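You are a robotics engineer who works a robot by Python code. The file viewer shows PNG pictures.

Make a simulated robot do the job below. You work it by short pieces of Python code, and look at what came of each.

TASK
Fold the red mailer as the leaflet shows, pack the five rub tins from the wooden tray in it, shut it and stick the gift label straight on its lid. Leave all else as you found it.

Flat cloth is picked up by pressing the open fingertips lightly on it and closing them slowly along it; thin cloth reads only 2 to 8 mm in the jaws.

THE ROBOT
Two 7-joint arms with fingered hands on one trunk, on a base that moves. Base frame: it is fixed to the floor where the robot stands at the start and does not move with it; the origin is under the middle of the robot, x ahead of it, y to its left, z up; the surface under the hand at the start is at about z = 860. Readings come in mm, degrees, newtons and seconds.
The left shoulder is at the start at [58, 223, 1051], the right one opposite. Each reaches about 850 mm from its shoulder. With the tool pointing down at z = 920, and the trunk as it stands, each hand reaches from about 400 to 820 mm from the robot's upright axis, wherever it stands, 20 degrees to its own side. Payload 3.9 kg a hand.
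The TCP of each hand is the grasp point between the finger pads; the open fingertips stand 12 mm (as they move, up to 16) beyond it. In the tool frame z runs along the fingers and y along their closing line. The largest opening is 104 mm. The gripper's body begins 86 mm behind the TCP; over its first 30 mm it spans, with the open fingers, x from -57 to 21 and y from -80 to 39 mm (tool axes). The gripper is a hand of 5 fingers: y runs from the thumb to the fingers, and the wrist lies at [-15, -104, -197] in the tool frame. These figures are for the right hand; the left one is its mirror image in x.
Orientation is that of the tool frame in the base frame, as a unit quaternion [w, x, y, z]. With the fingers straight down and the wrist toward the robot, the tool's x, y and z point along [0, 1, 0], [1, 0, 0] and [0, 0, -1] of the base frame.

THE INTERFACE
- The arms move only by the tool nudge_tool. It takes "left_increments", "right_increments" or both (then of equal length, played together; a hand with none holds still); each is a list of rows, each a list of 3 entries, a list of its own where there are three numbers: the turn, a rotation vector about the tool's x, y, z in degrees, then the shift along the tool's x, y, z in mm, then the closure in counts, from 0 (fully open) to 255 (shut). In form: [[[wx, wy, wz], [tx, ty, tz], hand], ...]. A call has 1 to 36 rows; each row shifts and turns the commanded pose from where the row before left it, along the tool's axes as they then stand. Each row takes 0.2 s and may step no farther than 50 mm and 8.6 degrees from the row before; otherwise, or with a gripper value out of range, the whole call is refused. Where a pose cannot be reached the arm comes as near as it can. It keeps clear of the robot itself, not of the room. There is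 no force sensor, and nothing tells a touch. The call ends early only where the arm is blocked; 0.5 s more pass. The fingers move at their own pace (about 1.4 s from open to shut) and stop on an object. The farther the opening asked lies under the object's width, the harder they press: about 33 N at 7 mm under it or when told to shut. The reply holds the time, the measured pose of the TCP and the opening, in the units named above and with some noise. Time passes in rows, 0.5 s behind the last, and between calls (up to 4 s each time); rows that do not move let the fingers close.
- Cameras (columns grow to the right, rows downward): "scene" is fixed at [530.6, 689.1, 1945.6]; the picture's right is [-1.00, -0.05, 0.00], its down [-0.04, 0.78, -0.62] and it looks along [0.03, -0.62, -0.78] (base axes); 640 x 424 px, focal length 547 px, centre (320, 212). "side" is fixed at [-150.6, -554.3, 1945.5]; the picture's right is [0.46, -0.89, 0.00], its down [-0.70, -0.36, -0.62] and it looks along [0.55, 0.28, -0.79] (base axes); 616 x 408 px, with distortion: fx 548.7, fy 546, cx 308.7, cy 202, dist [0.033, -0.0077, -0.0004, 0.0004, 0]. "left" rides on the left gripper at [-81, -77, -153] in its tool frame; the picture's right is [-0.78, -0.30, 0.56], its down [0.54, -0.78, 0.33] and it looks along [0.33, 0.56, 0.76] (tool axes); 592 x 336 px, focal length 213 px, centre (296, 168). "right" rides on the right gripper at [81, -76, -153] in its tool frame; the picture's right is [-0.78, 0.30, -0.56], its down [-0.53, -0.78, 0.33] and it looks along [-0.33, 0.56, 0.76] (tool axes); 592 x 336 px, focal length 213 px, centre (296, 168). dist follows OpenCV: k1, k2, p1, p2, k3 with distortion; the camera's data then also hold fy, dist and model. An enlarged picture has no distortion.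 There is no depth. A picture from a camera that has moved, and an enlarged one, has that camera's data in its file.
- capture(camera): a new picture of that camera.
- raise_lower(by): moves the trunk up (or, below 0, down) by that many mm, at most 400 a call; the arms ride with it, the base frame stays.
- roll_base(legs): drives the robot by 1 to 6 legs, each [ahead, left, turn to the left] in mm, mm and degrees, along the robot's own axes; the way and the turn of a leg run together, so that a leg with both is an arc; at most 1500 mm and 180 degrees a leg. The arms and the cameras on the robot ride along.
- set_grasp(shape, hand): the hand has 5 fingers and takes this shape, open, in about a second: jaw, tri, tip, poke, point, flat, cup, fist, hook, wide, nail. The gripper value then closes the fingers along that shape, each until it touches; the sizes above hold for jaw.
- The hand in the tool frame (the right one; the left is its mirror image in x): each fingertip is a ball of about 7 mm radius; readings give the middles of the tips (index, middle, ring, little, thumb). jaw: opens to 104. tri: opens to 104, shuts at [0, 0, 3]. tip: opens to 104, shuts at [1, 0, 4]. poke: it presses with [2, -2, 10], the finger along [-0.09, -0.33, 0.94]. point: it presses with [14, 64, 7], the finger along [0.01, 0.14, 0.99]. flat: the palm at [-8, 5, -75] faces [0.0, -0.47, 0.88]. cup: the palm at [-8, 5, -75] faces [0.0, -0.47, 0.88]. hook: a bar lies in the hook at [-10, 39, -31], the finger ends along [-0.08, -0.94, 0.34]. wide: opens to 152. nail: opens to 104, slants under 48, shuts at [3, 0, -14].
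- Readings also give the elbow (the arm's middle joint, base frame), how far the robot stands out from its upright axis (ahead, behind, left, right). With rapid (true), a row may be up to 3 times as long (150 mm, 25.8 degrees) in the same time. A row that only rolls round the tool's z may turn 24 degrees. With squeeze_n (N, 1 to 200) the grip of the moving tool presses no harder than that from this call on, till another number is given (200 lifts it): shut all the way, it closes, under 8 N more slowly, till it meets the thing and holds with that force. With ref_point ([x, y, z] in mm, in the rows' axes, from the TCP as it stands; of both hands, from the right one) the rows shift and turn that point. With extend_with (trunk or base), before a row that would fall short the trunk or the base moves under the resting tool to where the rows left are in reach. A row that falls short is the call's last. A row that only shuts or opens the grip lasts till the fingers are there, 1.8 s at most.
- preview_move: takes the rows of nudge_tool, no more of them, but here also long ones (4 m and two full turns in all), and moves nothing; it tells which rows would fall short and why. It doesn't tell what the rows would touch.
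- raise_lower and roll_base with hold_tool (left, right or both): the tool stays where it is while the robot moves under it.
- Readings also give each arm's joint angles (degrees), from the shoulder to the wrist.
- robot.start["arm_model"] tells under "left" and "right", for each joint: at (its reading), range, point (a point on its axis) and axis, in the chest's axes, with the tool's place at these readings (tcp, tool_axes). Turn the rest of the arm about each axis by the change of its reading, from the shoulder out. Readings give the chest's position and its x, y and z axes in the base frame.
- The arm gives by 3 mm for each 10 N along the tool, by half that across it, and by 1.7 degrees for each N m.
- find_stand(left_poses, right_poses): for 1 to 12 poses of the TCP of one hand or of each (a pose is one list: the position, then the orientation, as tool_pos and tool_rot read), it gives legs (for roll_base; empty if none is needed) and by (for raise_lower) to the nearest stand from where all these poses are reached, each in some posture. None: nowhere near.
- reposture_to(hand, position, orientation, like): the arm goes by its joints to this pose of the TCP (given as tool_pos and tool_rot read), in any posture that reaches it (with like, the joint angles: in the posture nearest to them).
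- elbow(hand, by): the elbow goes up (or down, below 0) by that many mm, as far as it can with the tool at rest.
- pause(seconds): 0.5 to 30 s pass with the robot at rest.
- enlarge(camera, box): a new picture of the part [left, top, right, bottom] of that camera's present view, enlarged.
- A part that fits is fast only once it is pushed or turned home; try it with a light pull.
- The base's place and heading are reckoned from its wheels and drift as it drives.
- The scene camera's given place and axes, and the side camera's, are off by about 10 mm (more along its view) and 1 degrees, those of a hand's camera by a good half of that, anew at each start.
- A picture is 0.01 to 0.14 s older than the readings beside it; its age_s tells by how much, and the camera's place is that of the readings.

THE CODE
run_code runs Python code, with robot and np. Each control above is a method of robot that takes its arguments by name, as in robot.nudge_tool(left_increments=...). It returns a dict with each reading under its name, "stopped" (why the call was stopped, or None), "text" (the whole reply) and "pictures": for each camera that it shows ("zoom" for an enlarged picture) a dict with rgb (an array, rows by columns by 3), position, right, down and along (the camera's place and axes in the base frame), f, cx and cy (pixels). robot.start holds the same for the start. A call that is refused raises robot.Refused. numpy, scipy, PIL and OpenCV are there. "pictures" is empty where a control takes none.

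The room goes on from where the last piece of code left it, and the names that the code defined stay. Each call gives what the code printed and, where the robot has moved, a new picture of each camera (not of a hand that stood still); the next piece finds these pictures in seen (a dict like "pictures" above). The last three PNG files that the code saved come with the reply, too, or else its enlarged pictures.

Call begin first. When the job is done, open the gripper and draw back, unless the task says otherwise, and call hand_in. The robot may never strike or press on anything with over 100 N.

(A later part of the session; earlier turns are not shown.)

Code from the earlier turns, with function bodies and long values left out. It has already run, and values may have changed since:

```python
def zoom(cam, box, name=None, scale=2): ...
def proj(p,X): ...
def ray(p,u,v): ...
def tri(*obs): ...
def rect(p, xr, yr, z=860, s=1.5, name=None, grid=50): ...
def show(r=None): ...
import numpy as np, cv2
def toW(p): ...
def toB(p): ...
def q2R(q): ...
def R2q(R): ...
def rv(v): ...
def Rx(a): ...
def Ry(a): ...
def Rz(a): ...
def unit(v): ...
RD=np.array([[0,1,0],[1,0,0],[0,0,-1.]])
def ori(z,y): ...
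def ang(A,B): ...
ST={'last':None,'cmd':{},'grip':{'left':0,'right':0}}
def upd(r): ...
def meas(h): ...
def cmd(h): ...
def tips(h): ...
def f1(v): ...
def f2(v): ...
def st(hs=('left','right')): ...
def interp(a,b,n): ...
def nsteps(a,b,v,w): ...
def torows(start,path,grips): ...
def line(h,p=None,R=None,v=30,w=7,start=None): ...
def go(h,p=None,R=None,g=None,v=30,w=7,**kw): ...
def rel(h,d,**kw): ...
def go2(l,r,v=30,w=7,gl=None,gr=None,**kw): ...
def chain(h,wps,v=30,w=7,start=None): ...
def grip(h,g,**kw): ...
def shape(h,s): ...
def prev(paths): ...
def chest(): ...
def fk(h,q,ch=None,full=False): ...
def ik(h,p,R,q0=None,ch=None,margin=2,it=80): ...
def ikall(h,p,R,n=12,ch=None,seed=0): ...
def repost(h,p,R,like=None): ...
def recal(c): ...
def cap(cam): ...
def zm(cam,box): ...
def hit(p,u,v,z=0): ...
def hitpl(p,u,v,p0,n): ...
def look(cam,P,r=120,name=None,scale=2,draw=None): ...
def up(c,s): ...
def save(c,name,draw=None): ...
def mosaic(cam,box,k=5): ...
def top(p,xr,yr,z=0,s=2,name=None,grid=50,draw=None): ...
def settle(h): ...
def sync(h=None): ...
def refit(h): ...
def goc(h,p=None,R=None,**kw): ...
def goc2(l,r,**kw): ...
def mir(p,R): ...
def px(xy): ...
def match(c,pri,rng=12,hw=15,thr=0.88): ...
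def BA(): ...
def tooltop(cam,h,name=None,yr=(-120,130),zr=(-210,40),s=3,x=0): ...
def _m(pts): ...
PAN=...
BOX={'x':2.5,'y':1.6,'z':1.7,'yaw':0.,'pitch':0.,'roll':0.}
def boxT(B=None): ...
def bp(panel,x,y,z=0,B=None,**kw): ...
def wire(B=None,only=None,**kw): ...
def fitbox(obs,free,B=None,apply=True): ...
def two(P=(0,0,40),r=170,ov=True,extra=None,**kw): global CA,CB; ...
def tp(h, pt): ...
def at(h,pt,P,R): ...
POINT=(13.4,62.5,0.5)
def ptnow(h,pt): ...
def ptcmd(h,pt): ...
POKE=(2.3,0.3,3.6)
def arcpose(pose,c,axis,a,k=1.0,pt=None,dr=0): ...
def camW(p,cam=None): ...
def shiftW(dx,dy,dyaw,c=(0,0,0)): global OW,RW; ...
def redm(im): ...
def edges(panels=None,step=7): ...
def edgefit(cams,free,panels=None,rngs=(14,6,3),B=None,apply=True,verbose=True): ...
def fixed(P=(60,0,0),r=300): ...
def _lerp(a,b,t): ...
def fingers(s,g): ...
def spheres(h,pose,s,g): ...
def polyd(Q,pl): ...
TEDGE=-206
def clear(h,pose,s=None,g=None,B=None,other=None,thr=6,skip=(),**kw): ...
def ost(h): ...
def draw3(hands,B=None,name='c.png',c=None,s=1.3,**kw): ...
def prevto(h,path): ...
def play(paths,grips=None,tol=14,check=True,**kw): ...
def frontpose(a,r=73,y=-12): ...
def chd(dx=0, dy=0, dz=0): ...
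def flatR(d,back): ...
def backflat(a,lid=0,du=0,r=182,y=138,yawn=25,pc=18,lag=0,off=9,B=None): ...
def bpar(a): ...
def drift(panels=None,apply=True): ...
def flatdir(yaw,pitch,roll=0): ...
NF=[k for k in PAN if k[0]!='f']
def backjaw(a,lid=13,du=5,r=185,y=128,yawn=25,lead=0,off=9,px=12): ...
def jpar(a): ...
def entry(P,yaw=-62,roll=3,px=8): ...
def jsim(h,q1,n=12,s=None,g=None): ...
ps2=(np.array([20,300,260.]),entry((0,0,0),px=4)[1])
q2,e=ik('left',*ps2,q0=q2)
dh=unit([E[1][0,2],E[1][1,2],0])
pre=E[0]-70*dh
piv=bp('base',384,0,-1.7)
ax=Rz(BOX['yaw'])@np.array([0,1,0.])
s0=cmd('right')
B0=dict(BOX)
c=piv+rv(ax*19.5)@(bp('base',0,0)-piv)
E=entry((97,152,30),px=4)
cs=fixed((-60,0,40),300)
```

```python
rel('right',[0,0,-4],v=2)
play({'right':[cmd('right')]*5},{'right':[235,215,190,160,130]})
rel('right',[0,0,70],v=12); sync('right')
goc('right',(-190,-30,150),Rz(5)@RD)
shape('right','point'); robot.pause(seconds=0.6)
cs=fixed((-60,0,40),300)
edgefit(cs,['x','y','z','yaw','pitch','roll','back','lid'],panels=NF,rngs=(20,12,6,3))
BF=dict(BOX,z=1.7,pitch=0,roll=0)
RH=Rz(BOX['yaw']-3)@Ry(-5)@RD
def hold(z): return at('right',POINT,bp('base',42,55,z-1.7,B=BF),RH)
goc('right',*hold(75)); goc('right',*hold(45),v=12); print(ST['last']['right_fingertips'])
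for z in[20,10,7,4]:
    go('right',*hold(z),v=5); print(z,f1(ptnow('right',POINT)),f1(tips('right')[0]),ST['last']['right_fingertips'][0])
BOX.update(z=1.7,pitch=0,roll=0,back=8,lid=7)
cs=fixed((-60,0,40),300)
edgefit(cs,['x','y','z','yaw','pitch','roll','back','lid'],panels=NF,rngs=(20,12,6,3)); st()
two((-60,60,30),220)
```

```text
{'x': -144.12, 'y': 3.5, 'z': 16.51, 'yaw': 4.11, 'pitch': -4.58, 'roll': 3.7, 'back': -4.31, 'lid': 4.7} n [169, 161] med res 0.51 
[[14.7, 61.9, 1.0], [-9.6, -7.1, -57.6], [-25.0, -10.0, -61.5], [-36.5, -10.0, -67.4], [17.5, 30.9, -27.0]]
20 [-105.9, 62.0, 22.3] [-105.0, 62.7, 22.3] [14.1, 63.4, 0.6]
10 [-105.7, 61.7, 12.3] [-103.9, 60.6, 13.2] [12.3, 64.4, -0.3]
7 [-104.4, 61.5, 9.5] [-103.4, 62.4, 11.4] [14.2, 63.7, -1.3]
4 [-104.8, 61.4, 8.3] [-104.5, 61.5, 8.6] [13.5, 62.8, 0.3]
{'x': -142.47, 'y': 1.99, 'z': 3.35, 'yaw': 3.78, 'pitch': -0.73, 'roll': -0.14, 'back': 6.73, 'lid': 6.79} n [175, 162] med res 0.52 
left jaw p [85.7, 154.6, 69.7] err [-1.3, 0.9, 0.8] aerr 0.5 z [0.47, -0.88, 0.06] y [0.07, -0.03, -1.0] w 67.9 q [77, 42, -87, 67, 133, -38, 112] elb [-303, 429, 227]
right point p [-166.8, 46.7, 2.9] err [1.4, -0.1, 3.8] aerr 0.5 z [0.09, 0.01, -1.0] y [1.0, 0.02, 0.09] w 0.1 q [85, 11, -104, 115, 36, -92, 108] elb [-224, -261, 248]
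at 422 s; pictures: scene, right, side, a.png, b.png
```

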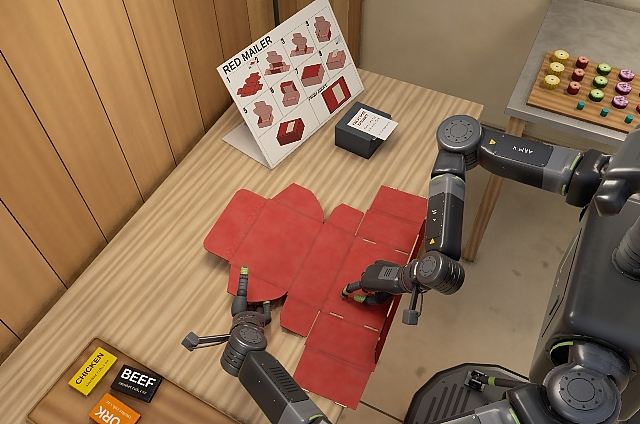

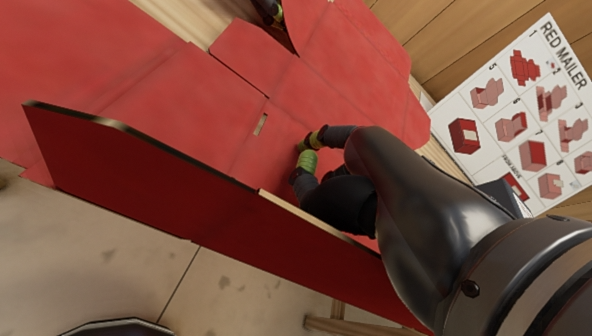

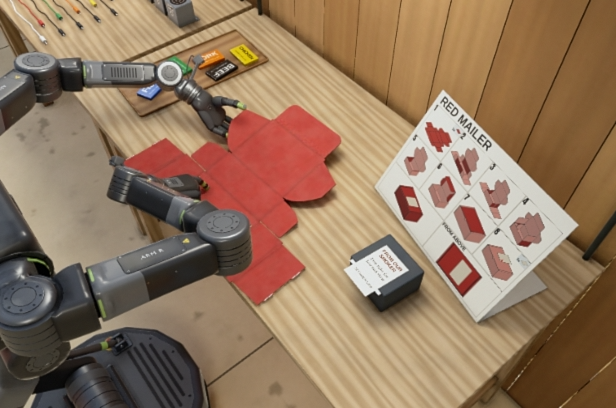

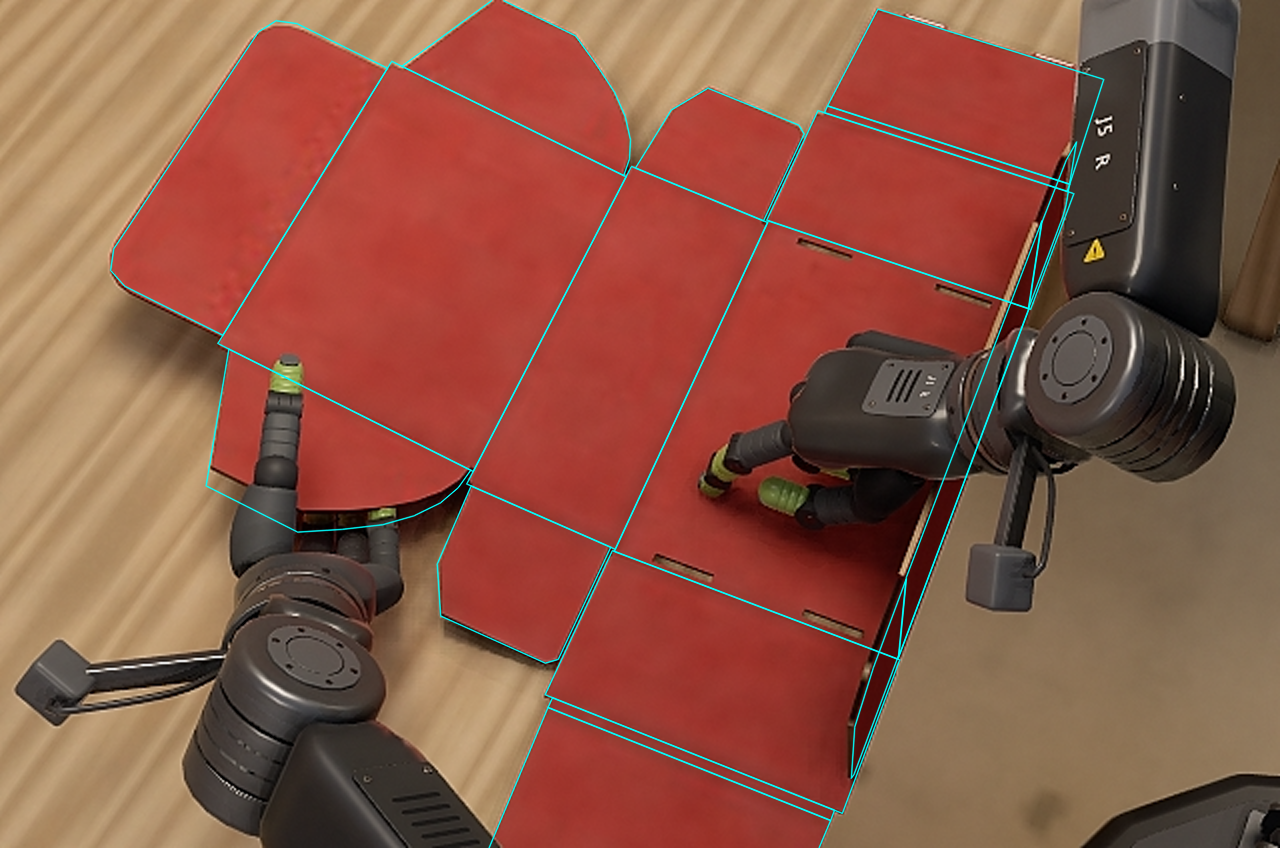

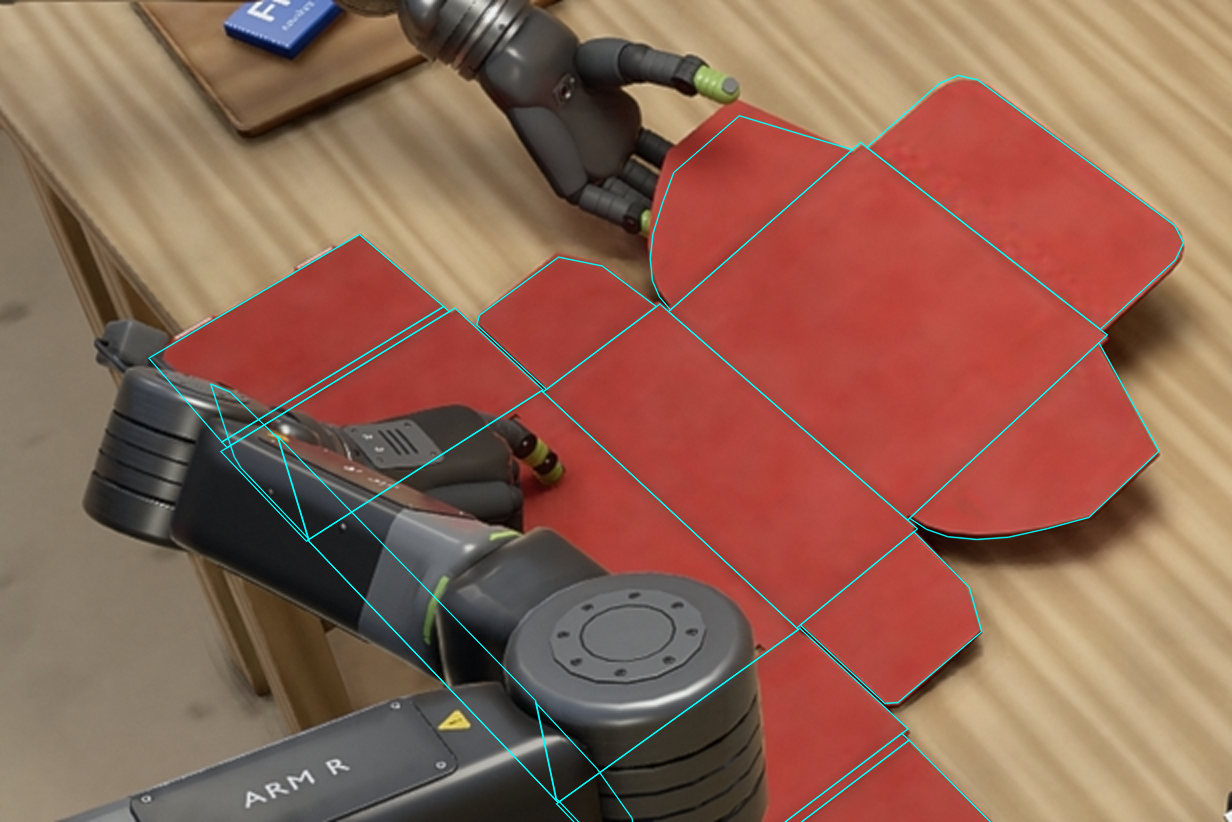

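```python
lib9=r'''
def armsph(h,q=None,ch=None):
    q=ST['last'][h+'_joint angles'] if q is None else q
    _,_,pts,ax=fk(h,q,ch,True); P=[];r=[]
    for a,b,r0,r1 in[(pts[1],pts[3],55,55),(pts[3],pts[5],52,42)]:
        for t in np.linspace(0,1,22): P.append(a+(b-a)*t); r.append(r0+(r1-r0)*t)
    return np.array(P),np.array(r)
def armclear(h,q=None,B=None,thr=15,ch=None,**kw):
    B=dict(B or BOX); B.update(kw); P,r=armsph(h,q,ch); out={}
    for k,(R,t) in boxT(B).items():
        d=(polyd((P-t)@R,PAN[k][3])-r).min()
        if d<thr: out[k+':arm']=round(float(d),1)
    d=(np.where(P[:,2]>0,np.hypot(np.maximum(TEDGE-P[:,0],0),P[:,2]),TEDGE-P[:,0])-r).min()
    if d<thr: out['table:arm']=round(float(d),1)
    return out
'''
open('lib9.py','w').write(lib9); exec(lib9)
BOX.update(z=1.7,pitch=0,roll=0)
def jpar(a):
    I=lambda v:np.interp(a,[7,20,40,70,95,125],v)
    return dict(lid=I([7,13,15,15,15,15]),du=I([6,8,8,8,8,8]),yawn=I([24,22,15,5,0,0]),lead=I([-8,-3,0,0,0,0]),px=I([3,6,8,8,8,8]),r=I([173,175,176,176,176,176]),y=I([134,132,130,130,130,130]))
print(f1(backjaw(7,**jpar(7))[0][0]),f1(cmd('left')[0]),ang(backjaw(7,**jpar(7))[0][1],cmd('left')[1]))
for a in[60,75,90,105,119]:
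    B=backjaw(a,**jpar(a))[1]; print(a,armclear('right',B=B),clear('right',cmd('right'),B=B,skip=('base','table')))
rel('right',[0,0,-1.5])
play({'left':chain('left',[backjaw(a,**jpar(a))[0] for a in np.arange(10,77,3)],v=12,w=5)}); st()
BOX.update(back=75,lid=15,duL=8)
cs=fixed((-60,0,100),300)
edgefit(cs,['x','y','yaw','back','lid'],panels=NF,rngs=(20,12,6,3),verbose=2)
two((-80,30,100),240)
```

```text
[83.2, 156.8, 65.9] [87.0, 153.7, 68.9] 5.0769024541965315
60 {} {'front:palm': 4.8, 'front:t1': 2.8}
75 {} {'front:palm': 4.8, 'front:t1': 2.8}
90 {} {'front:palm': 4.8, 'front:t1': 2.8}
105 {} {'front:palm': 4.8, 'front:t1': 2.8}
119 {'tuck:arm': -28.9} {'front:palm': 4.8, 'front:t1': 2.8, 'tuck:wr': 3.9}
left jaw p [-90.6, 144.5, 165.0] err [-0.5, -0.7, -3.0] aerr 0.4 z [-0.07, -1.0, 0.07] y [1.0, -0.07, 0.02] w 69.9 q [24, 51, -27, 104, 138, -29, 10] elb [-455, 474, 104]
right point p [-166.1, 47.4, 1.2] err [2.1, 0.6, 3.6] aerr 0.9 z [0.1, 0.01, -0.99] y [0.99, 0.02, 0.1] w 96.1 q [85, 11, -104, 115, 35, -92, 108] elb [-224, -262, 248]
{'x': -142.57, 'y': 1.45, 'yaw': 3.81, 'back': 78.59, 'lid': 7.63} n [169, 191] med res 0.66 {'back': 1, 'base': 14, 'beL': 21, 'beR': 32, 'duL': 35, 'duR': 53, 'inL': 31, 'inR': 61, 'lid': 9, 'outL': 13, 'outR': 9, 'spL': 0, 'spR': 0, 'tuck': 81}
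at 429 s; pictures: scene, right, left, side, a.png, b.png
```

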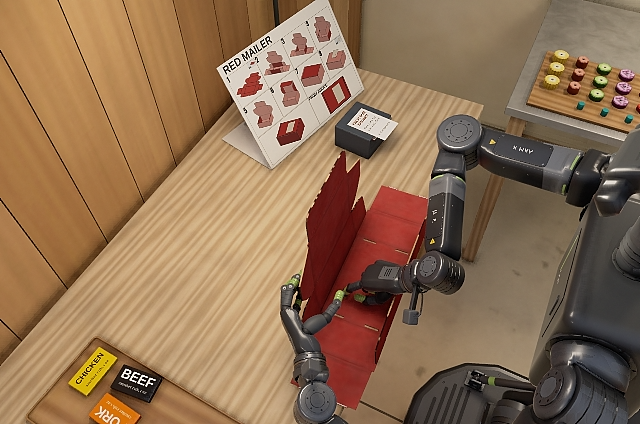

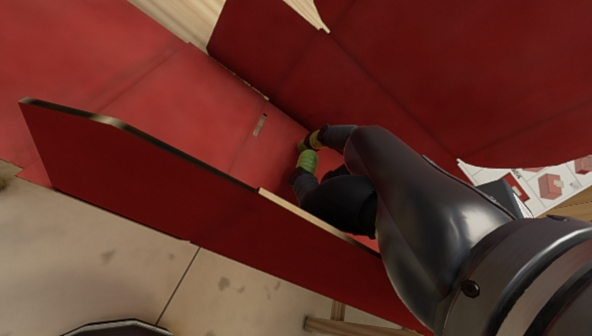

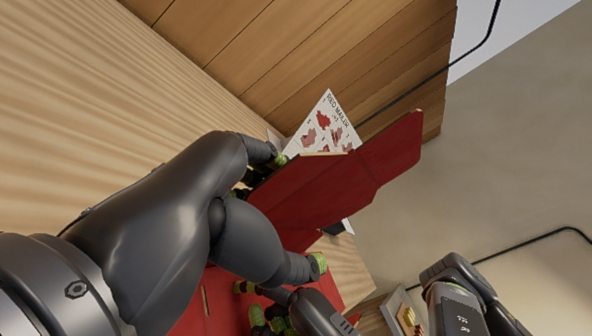

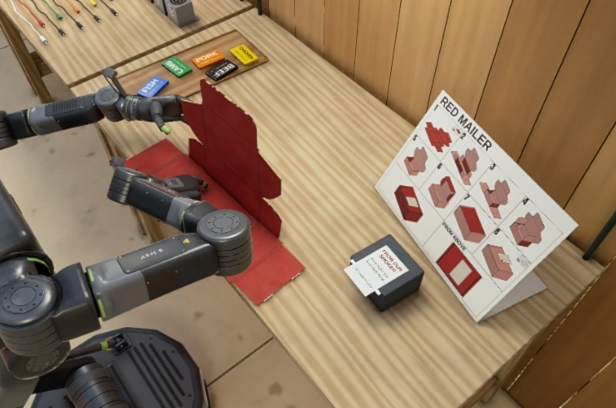

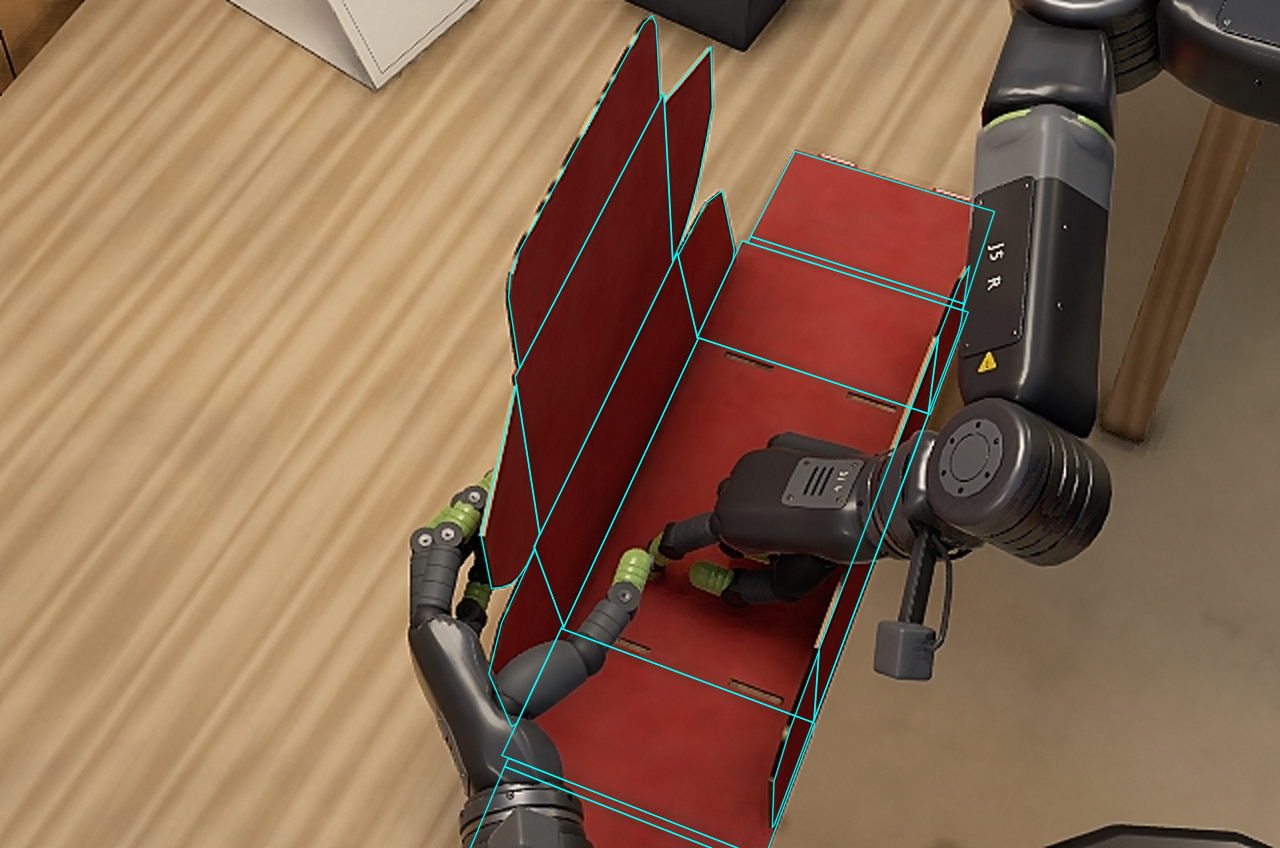

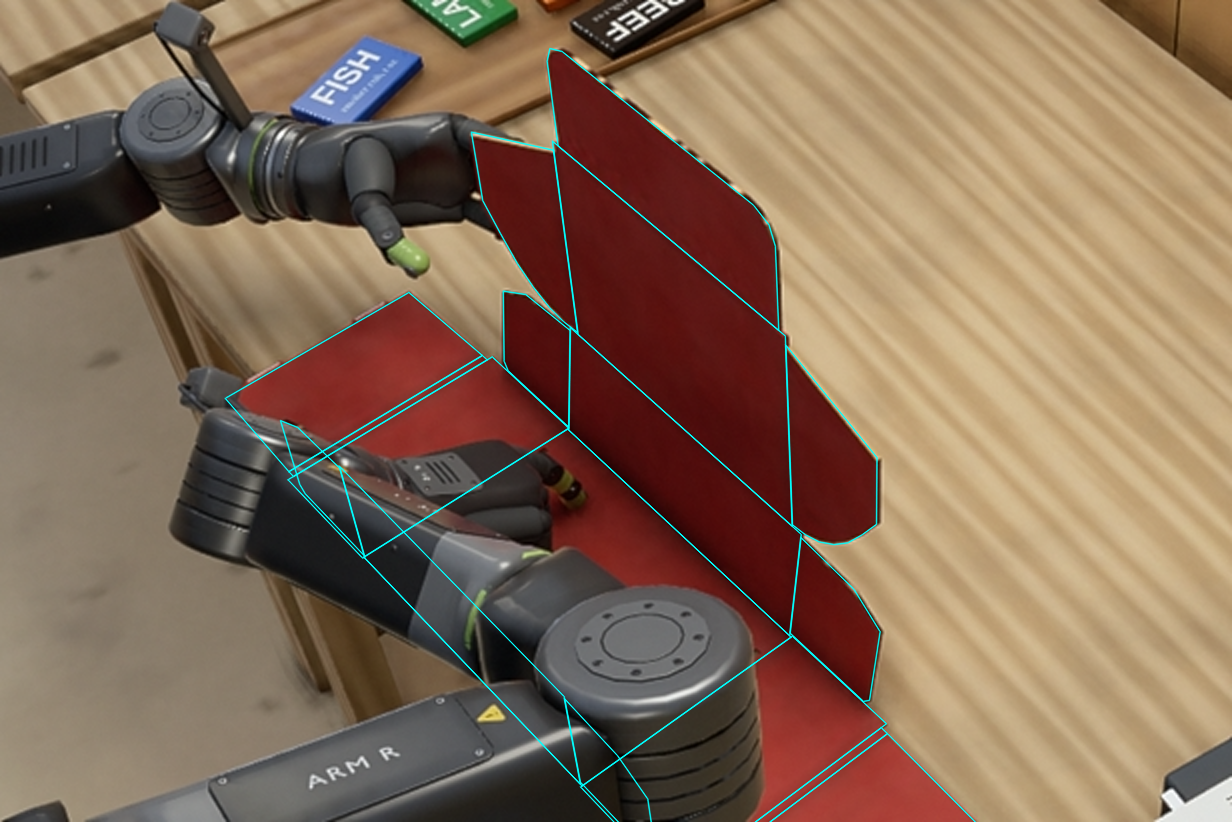

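```python
B=dict(BOX,back=120,lid=8); print(armclear('right',B=B,thr=40))
r=upd(robot.elbow(hand='right',by=-55)); st('right'); print(armclear('right',B=B,thr=40),clear('right',cmd('right'),B=B,skip=('base','table'),thr=15))
def jpar(a):
    I=lambda v:np.interp(a,[78,95,125],v)
    return dict(lid=I([11,9,8]),du=I([7,7,7]),yawn=I([3,0,0]),lead=I([0,0,0]),px=8,r=176,y=130)
for a in[80,100,112,122]:
    ps,B=backjaw(a,**jpar(a)); print(a,clear('left',ps,B=B,other=ost('right'),thr=12,skip=('duL',)))
print(prevto('left',[backjaw(a,**jpar(a))[0] for a in np.arange(81,124,3)]))
```

```text
{'lid:arm': 24.4, 'tuck:arm': -8.4, 'duR:arm': 30.0}
right point p [-166.2, 47.5, 1.4] err [2.0, 0.7, 3.8] aerr 0.6 z [0.1, 0.01, -1.0] y [1.0, 0.02, 0.1] w 96.1 q [74, 12, -94, 115, 28, -98, 99] elb [-241, -270, 192]
{'lid:arm': 27.5, 'tuck:arm': 13.3, 'duR:arm': 31.5} {'front:palm': 3.4, 'front:t1': 2.5, 'front:wr': 14.5, 'lid:i1': 14.5, 'lid:m1': 12.9, 'lid:palm': 12.8}
80 {}
100 {}
112 {}
122 {'feL:t2': 6.4, 'feL:t3': 4.0}
every row is in reach
at 430 s; pictures: scene, side
```

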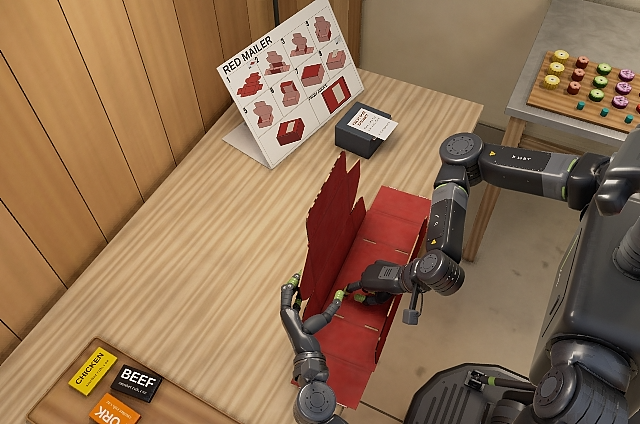

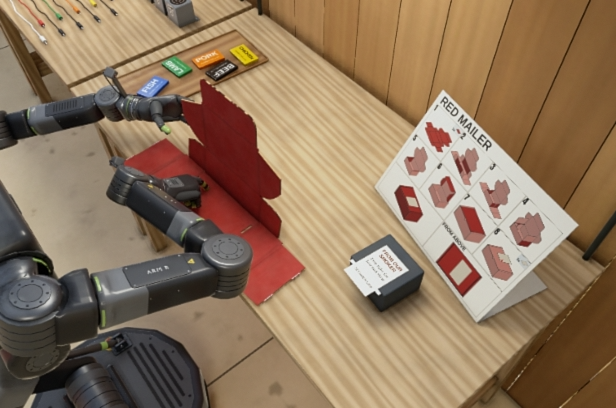

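```python
def jpar(a):
    I=lambda v:np.interp(a,[78,95,125],v)
    return dict(lid=I([11,9,8]),du=I([7,7,7]),yawn=I([3,0,0]),lead=I([0,0,-6]),px=8,r=176,y=130)
play({'left':[backjaw(a,**jpar(a))[0] for a in np.arange(81,118.1,3)]}); st()
BOX.update(back=118,lid=8,duL=7)
cs=fixed((-130,0,100),300)
edgefit(cs,['x','y','yaw','back','lid'],panels=NF,rngs=(20,12,6,3),verbose=2)
look('scene',(-130,30,100),240,'c.png',draw=wire())
play({'left':[backjaw(a,**jpar(a))[0] for a in np.arange(114,71,-3)]}); st()
BOX.update(back=90,lid=2,duL=2)
cs=fixed((-100,0,100),300)
edgefit(cs,['x','y','yaw','back','lid'],panels=NF,rngs=(30,20,12,6,3),verbose=2)
two((-80,30,100),240)
```

```text
left jaw p [-194.5, 136.2, 128.1] err [-2.4, -2.0, -1.8] aerr 0.2 z [-0.04, -1.0, -0.08] y [0.86, -0.08, 0.51] w 67.7 q [-3, 38, -5, 114, 137, -41, -28] elb [-552, 424, 37]
right point p [-166.8, 45.7, 0.9] err [1.4, -1.1, 3.3] aerr 0.8 z [0.1, 0.01, -0.99] y [0.99, 0.02, 0.1] w 96.1 q [74, 12, -94, 115, 28, -98, 99] elb [-241, -270, 192]
{'x': -142.51, 'y': 1.56, 'yaw': 3.87, 'back': 112.32, 'lid': 14.52} n [191, 235] med res 0.35 {'back': 74, 'base': 73, 'beL': 24, 'beR': 33, 'duL': 8, 'duR': 21, 'inL': 29, 'inR': 60, 'lid': 31, 'outL': 31, 'outR': 24, 'spL': 1, 'spR': 1, 'tuck': 16}
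left jaw p [-72.7, 143.3, 167.5] err [-0.6, -2.8, -3.0] aerr 0.1 z [-0.07, -1.0, 0.07] y [0.99, -0.07, -0.11] w 67.8 q [32, 54, -35, 102, 136, -28, 23] elb [-436, 483, 127]
right point p [-166.5, 45.6, 0.9] err [1.7, -1.2, 3.3] aerr 0.8 z [0.1, 0.01, -0.99] y [0.99, 0.02, 0.1] w 96.1 q [74, 12, -94, 115, 28, -98, 99] elb [-241, -270, 192]
{'x': -142.88, 'y': 1.65, 'yaw': 3.93, 'back': 78.29, 'lid': 18.15} n [107, 116] med res 0.50 {'back': 1, 'base': 15, 'beL': 23, 'beR': 33, 'duL': 1, 'duR': 6, 'inL': 33, 'inR': 69, 'lid': 15, 'outL': 14, 'outR': 6, 'spL': 0, 'spR': 1, 'tuck': 6}
at 437 s; pictures: scene, left, side, c.png, a.png, b.png
```

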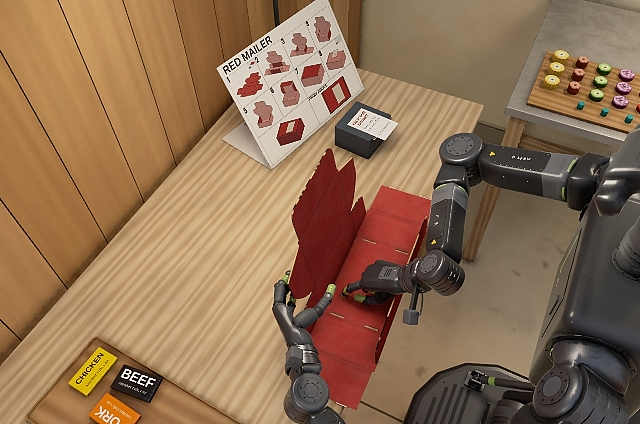

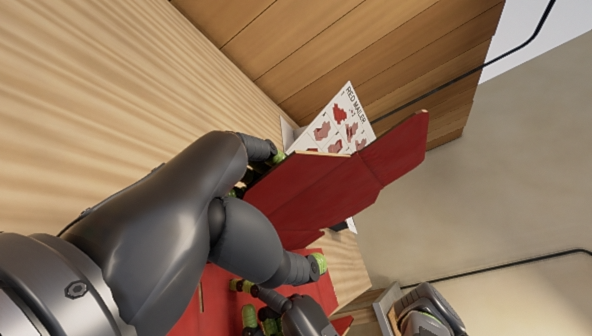

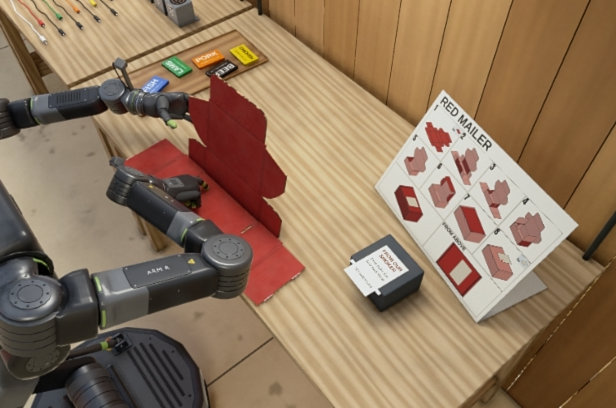

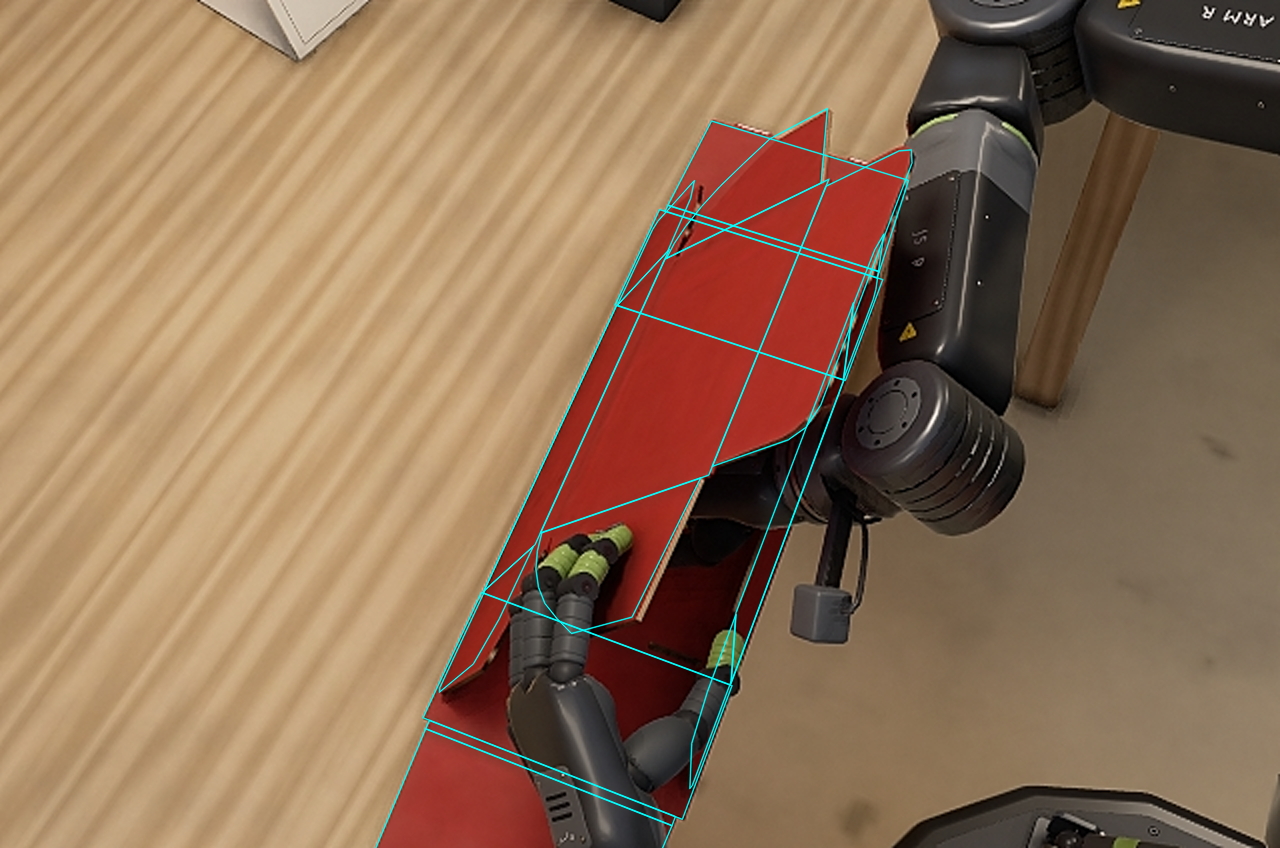

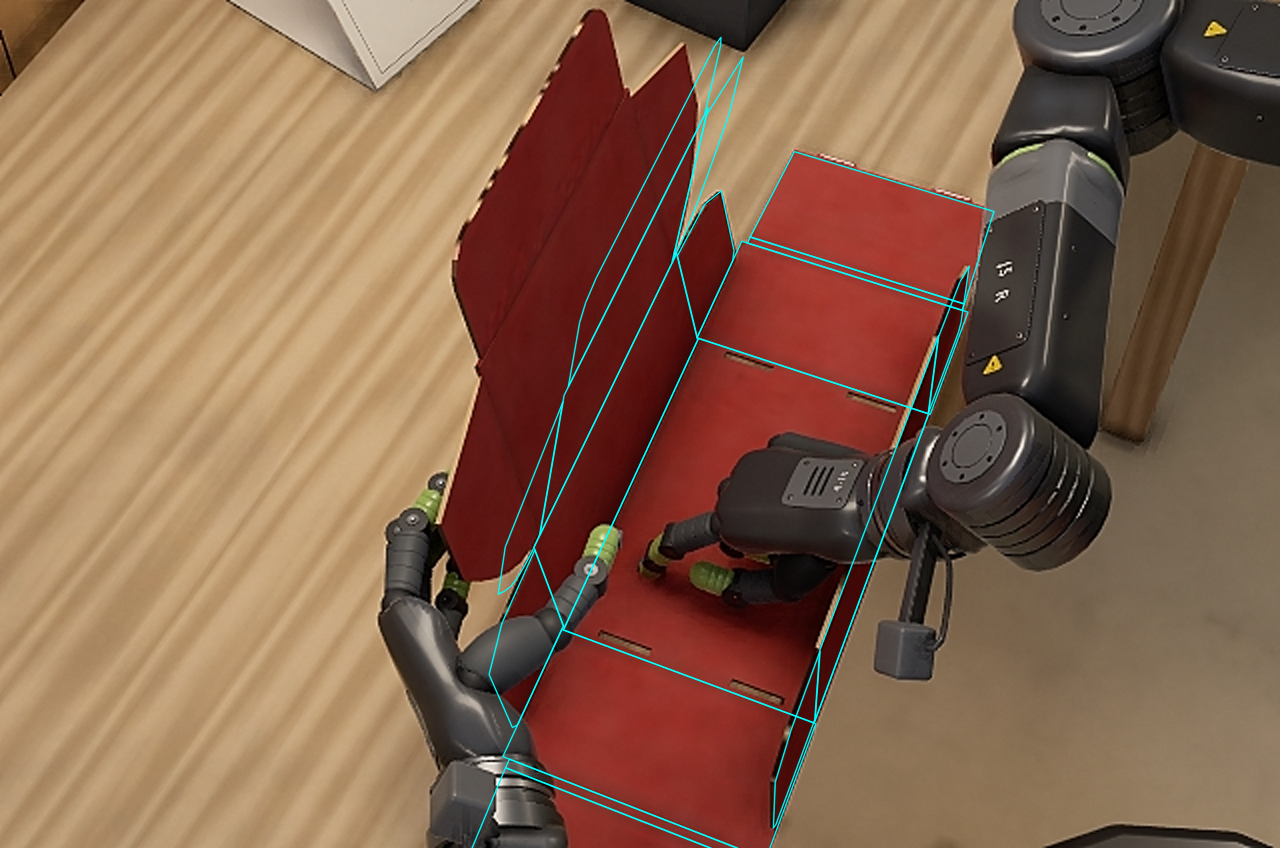

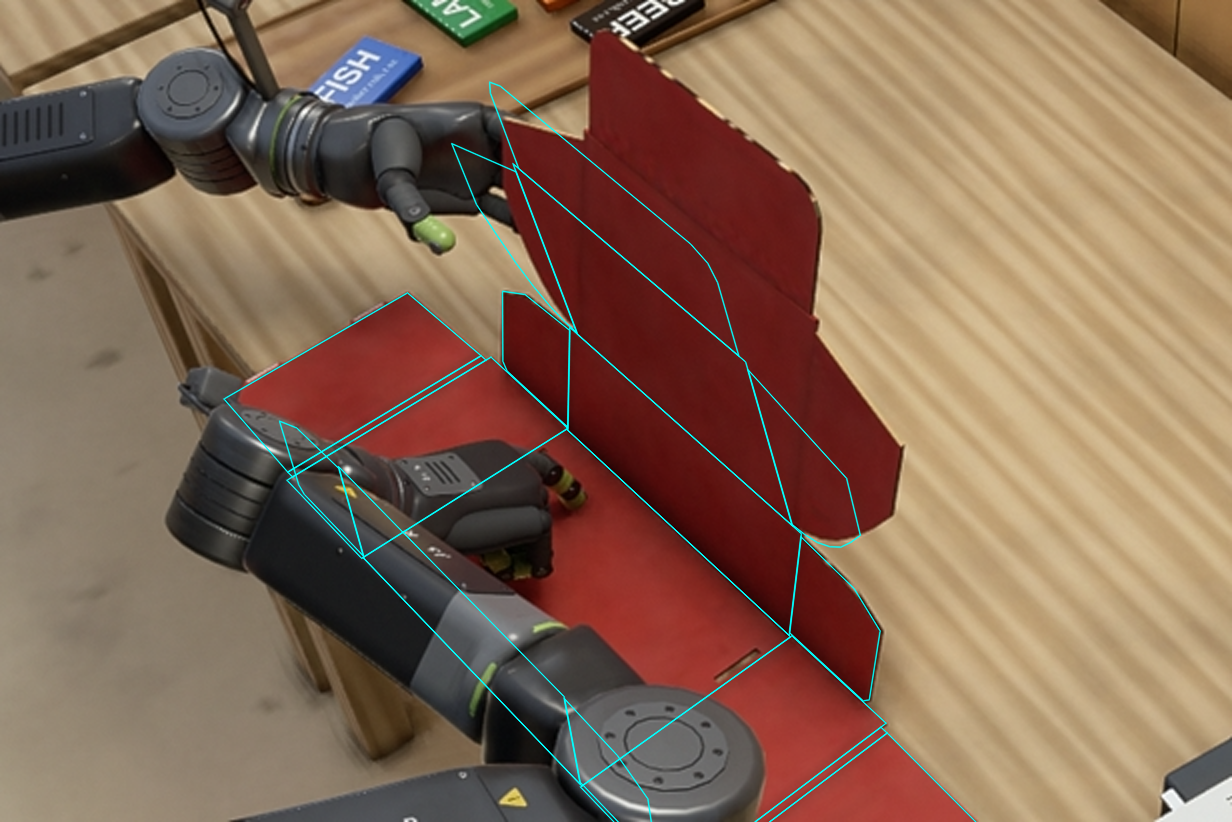

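```python
BOX.update(back=78,lid=-1,duL=2)
edgefit(cs,['back','lid','tuck','duR','duL'],panels=NF,rngs=(12,6,3),verbose=2)
print(clear('left',meas('left'),thr=15))
B=dict(BOX,back=129,lid=11,duL=8,duR=2,tuck=3)
res=[]
for sh,pt in[('point',POINT),('poke',POKE)]:
 for xh in[-25,-10,5,20,35,45]:
  for yh in[60,0,-60,-95]:
   for tilt in[-35,-25,-15,-8,-3]:
    for yaw in[0,20,45,70,90]:
        ps=at('right',pt,bp('base',xh,yh,7),Rz(yaw+3.9)@Ry(tilt)@RD); c=clear('right',ps,sh,0,B=B,thr=60,skip=('base:i','table:i','outR:i')); k=min(c,key=c.get); res.append((c[k],sh,xh,yh,tilt,yaw,k))
for r_ in sorted(res,reverse=True)[:25]: print(r_)
```

```text
{'back': 77.94, 'lid': 1.33, 'tuck': -2.86, 'duR': -0.54, 'duL': 1.26} n [179, 192] med res 0.62 {'back': 1, 'base': 15, 'beL': 23, 'beR': 33, 'duL': 37, 'duR': 54, 'inL': 33, 'inR': 70, 'lid': 7, 'outL': 14, 'outR': 6, 'spL': 0, 'spR': 1, 'tuck': 77}
{'duL:i1': -1.5, 'duL:i2': -1.6, 'duL:i3': -0.8, 'duL:l1': 13.1, 'duL:l2': 8.3, 'duL:l3': 6.8, 'duL:m1': 14.8, 'duL:m2': 9.5, 'duL:m3': 1.5, 'duL:r1': 14.0, 'duL:r2': 10.0, 'duL:r3': 3.7}
(1.1, 'point', -10, -95, -25, 70, 'outR:m2')
(-0.4, 'point', -25, -95, -25, 70, 'feR:t1')
(-2.7, 'point', -25, -95, -15, 70, 'duR:palm')
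(-3.2, 'point', 35, -95, -25, 45, 'beR:l1')
(-4.7, 'point', -10, -95, -15, 70, 'duR:palm')
(-4.9, 'point', -10, -60, -25, 70, 'beR:palm')
(-5.1, 'point', 20, -95, -25, 45, 'feR:palm')
(-6.4, 'point', -25, -60, -25, 70, 'feR:palm')
(-6.7, 'point', 20, -95, -15, 45, 'duR:palm')
(-7.7, 'point', -10, -60, -3, 20, 'front:t2')
(-7.7, 'point', -10, -95, -3, 20, 'front:t2')
(-7.8, 'poke', 45, -95, -35, 70, 'back:i1')
(-7.8, 'point', -25, -95, -25, 90, 'beR:l1')
(-8.0, 'point', 20, -60, -3, 90, 'back:m1')
(-8.0, 'point', 20, -95, -3, 90, 'beR:m1')
(-8.0, 'point', 5, -95, -15, 70, 'beR:l1')
(-8.0, 'point', -10, -95, -8, 20, 'front:t2')
(-8.1, 'poke', 45, -95, -25, 70, 'back:i2')
(-8.1, 'poke', 35, -95, -25, 70, 'back:i1')
(-8.1, 'point', 35, -95, -8, 90, 'beR:t1')
(-8.1, 'point', 35, -95, -15, 20, 'feR:t1')
(-8.2, 'point', 5, -95, -15, 45, 'feR:t1')
(-8.2, 'point', 5, -95, -25, 70, 'beR:l1')
(-8.3, 'point', 35, -95, -25, 90, 'beR:i1')
(-8.3, 'point', -25, -95, -8, 45, 'feR:t2')
at 437 s; pictures: none, as the robot has not moved
```

```python
play({'left':[backjaw(a,**jpar(a))[0] for a in np.arange(76,121.1,3)]}); st()
BOX.update(back=117,lid=12,duL=7,duR=0,tuck=0)
def fitb(free=('back','lid','tuck'),P=(-130,0,100)):
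    cs=[look('scene',P,240,scale=1),look('side',P,240,scale=1),up(cap('right'),2)]
    return edgefit(cs,list(free),panels=['beL','beR','duL','duR','tuck'],rngs=(12,6,3),verbose=2)
fitb(); look('scene',(-130,30,100),200,'a.png',draw=wire())
upd(robot.pause(seconds=12)); fitb(); st()
look('scene',(-130,30,100),200,'b.png',draw=wire()); save(up(cap('right'),2),'c.png',wire())
```

```text
left jaw p [-203.0, 135.6, 119.5] err [-1.3, -2.1, -2.6] aerr 0.2 z [-0.04, -1.0, -0.09] y [0.83, -0.08, 0.55] w 67.4 q [-5, 36, -4, 114, 137, -43, -32] elb [-564, 416, 33]
right point p [-167.2, 45.5, 0.9] err [1.0, -1.3, 3.3] aerr 0.8 z [0.1, 0.01, -0.99] y [0.99, 0.02, 0.1] w 0.2 q [74, 12, -94, 115, 28, -98, 99] elb [-241, -270, 192]
{'back': 111.45, 'lid': 24.02, 'tuck': -10.06} n [30, 41, 1] med res 0.93 {'beL': 25, 'beR': 30, 'duL': 5, 'duR': 8, 'tuck': 4}
{'back': 111.44, 'lid': 24.15, 'tuck': -10.54} n [30, 44, 1] med res 1.05 {'beL': 25, 'beR': 30, 'duL': 7, 'duR': 9, 'tuck': 4}
left jaw p [-203.0, 136.1, 119.5] err [-1.3, -1.7, -2.6] aerr 0.2 z [-0.04, -1.0, -0.09] y [0.83, -0.08, 0.55] w 67.3 q [-5, 36, -4, 114, 137, -44, -32] elb [-565, 416, 32]
right point p [-167.0, 45.8, 1.1] err [1.2, -1.0, 3.5] aerr 0.8 z [0.1, 0.01, -0.99] y [0.99, 0.02, 0.1] w 0.2 q [74, 12, -94, 115, 28, -98, 99] elb [-241, -270, 192]
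at 453 s; pictures: scene, right, left, side, a.png, b.png, c.png
```

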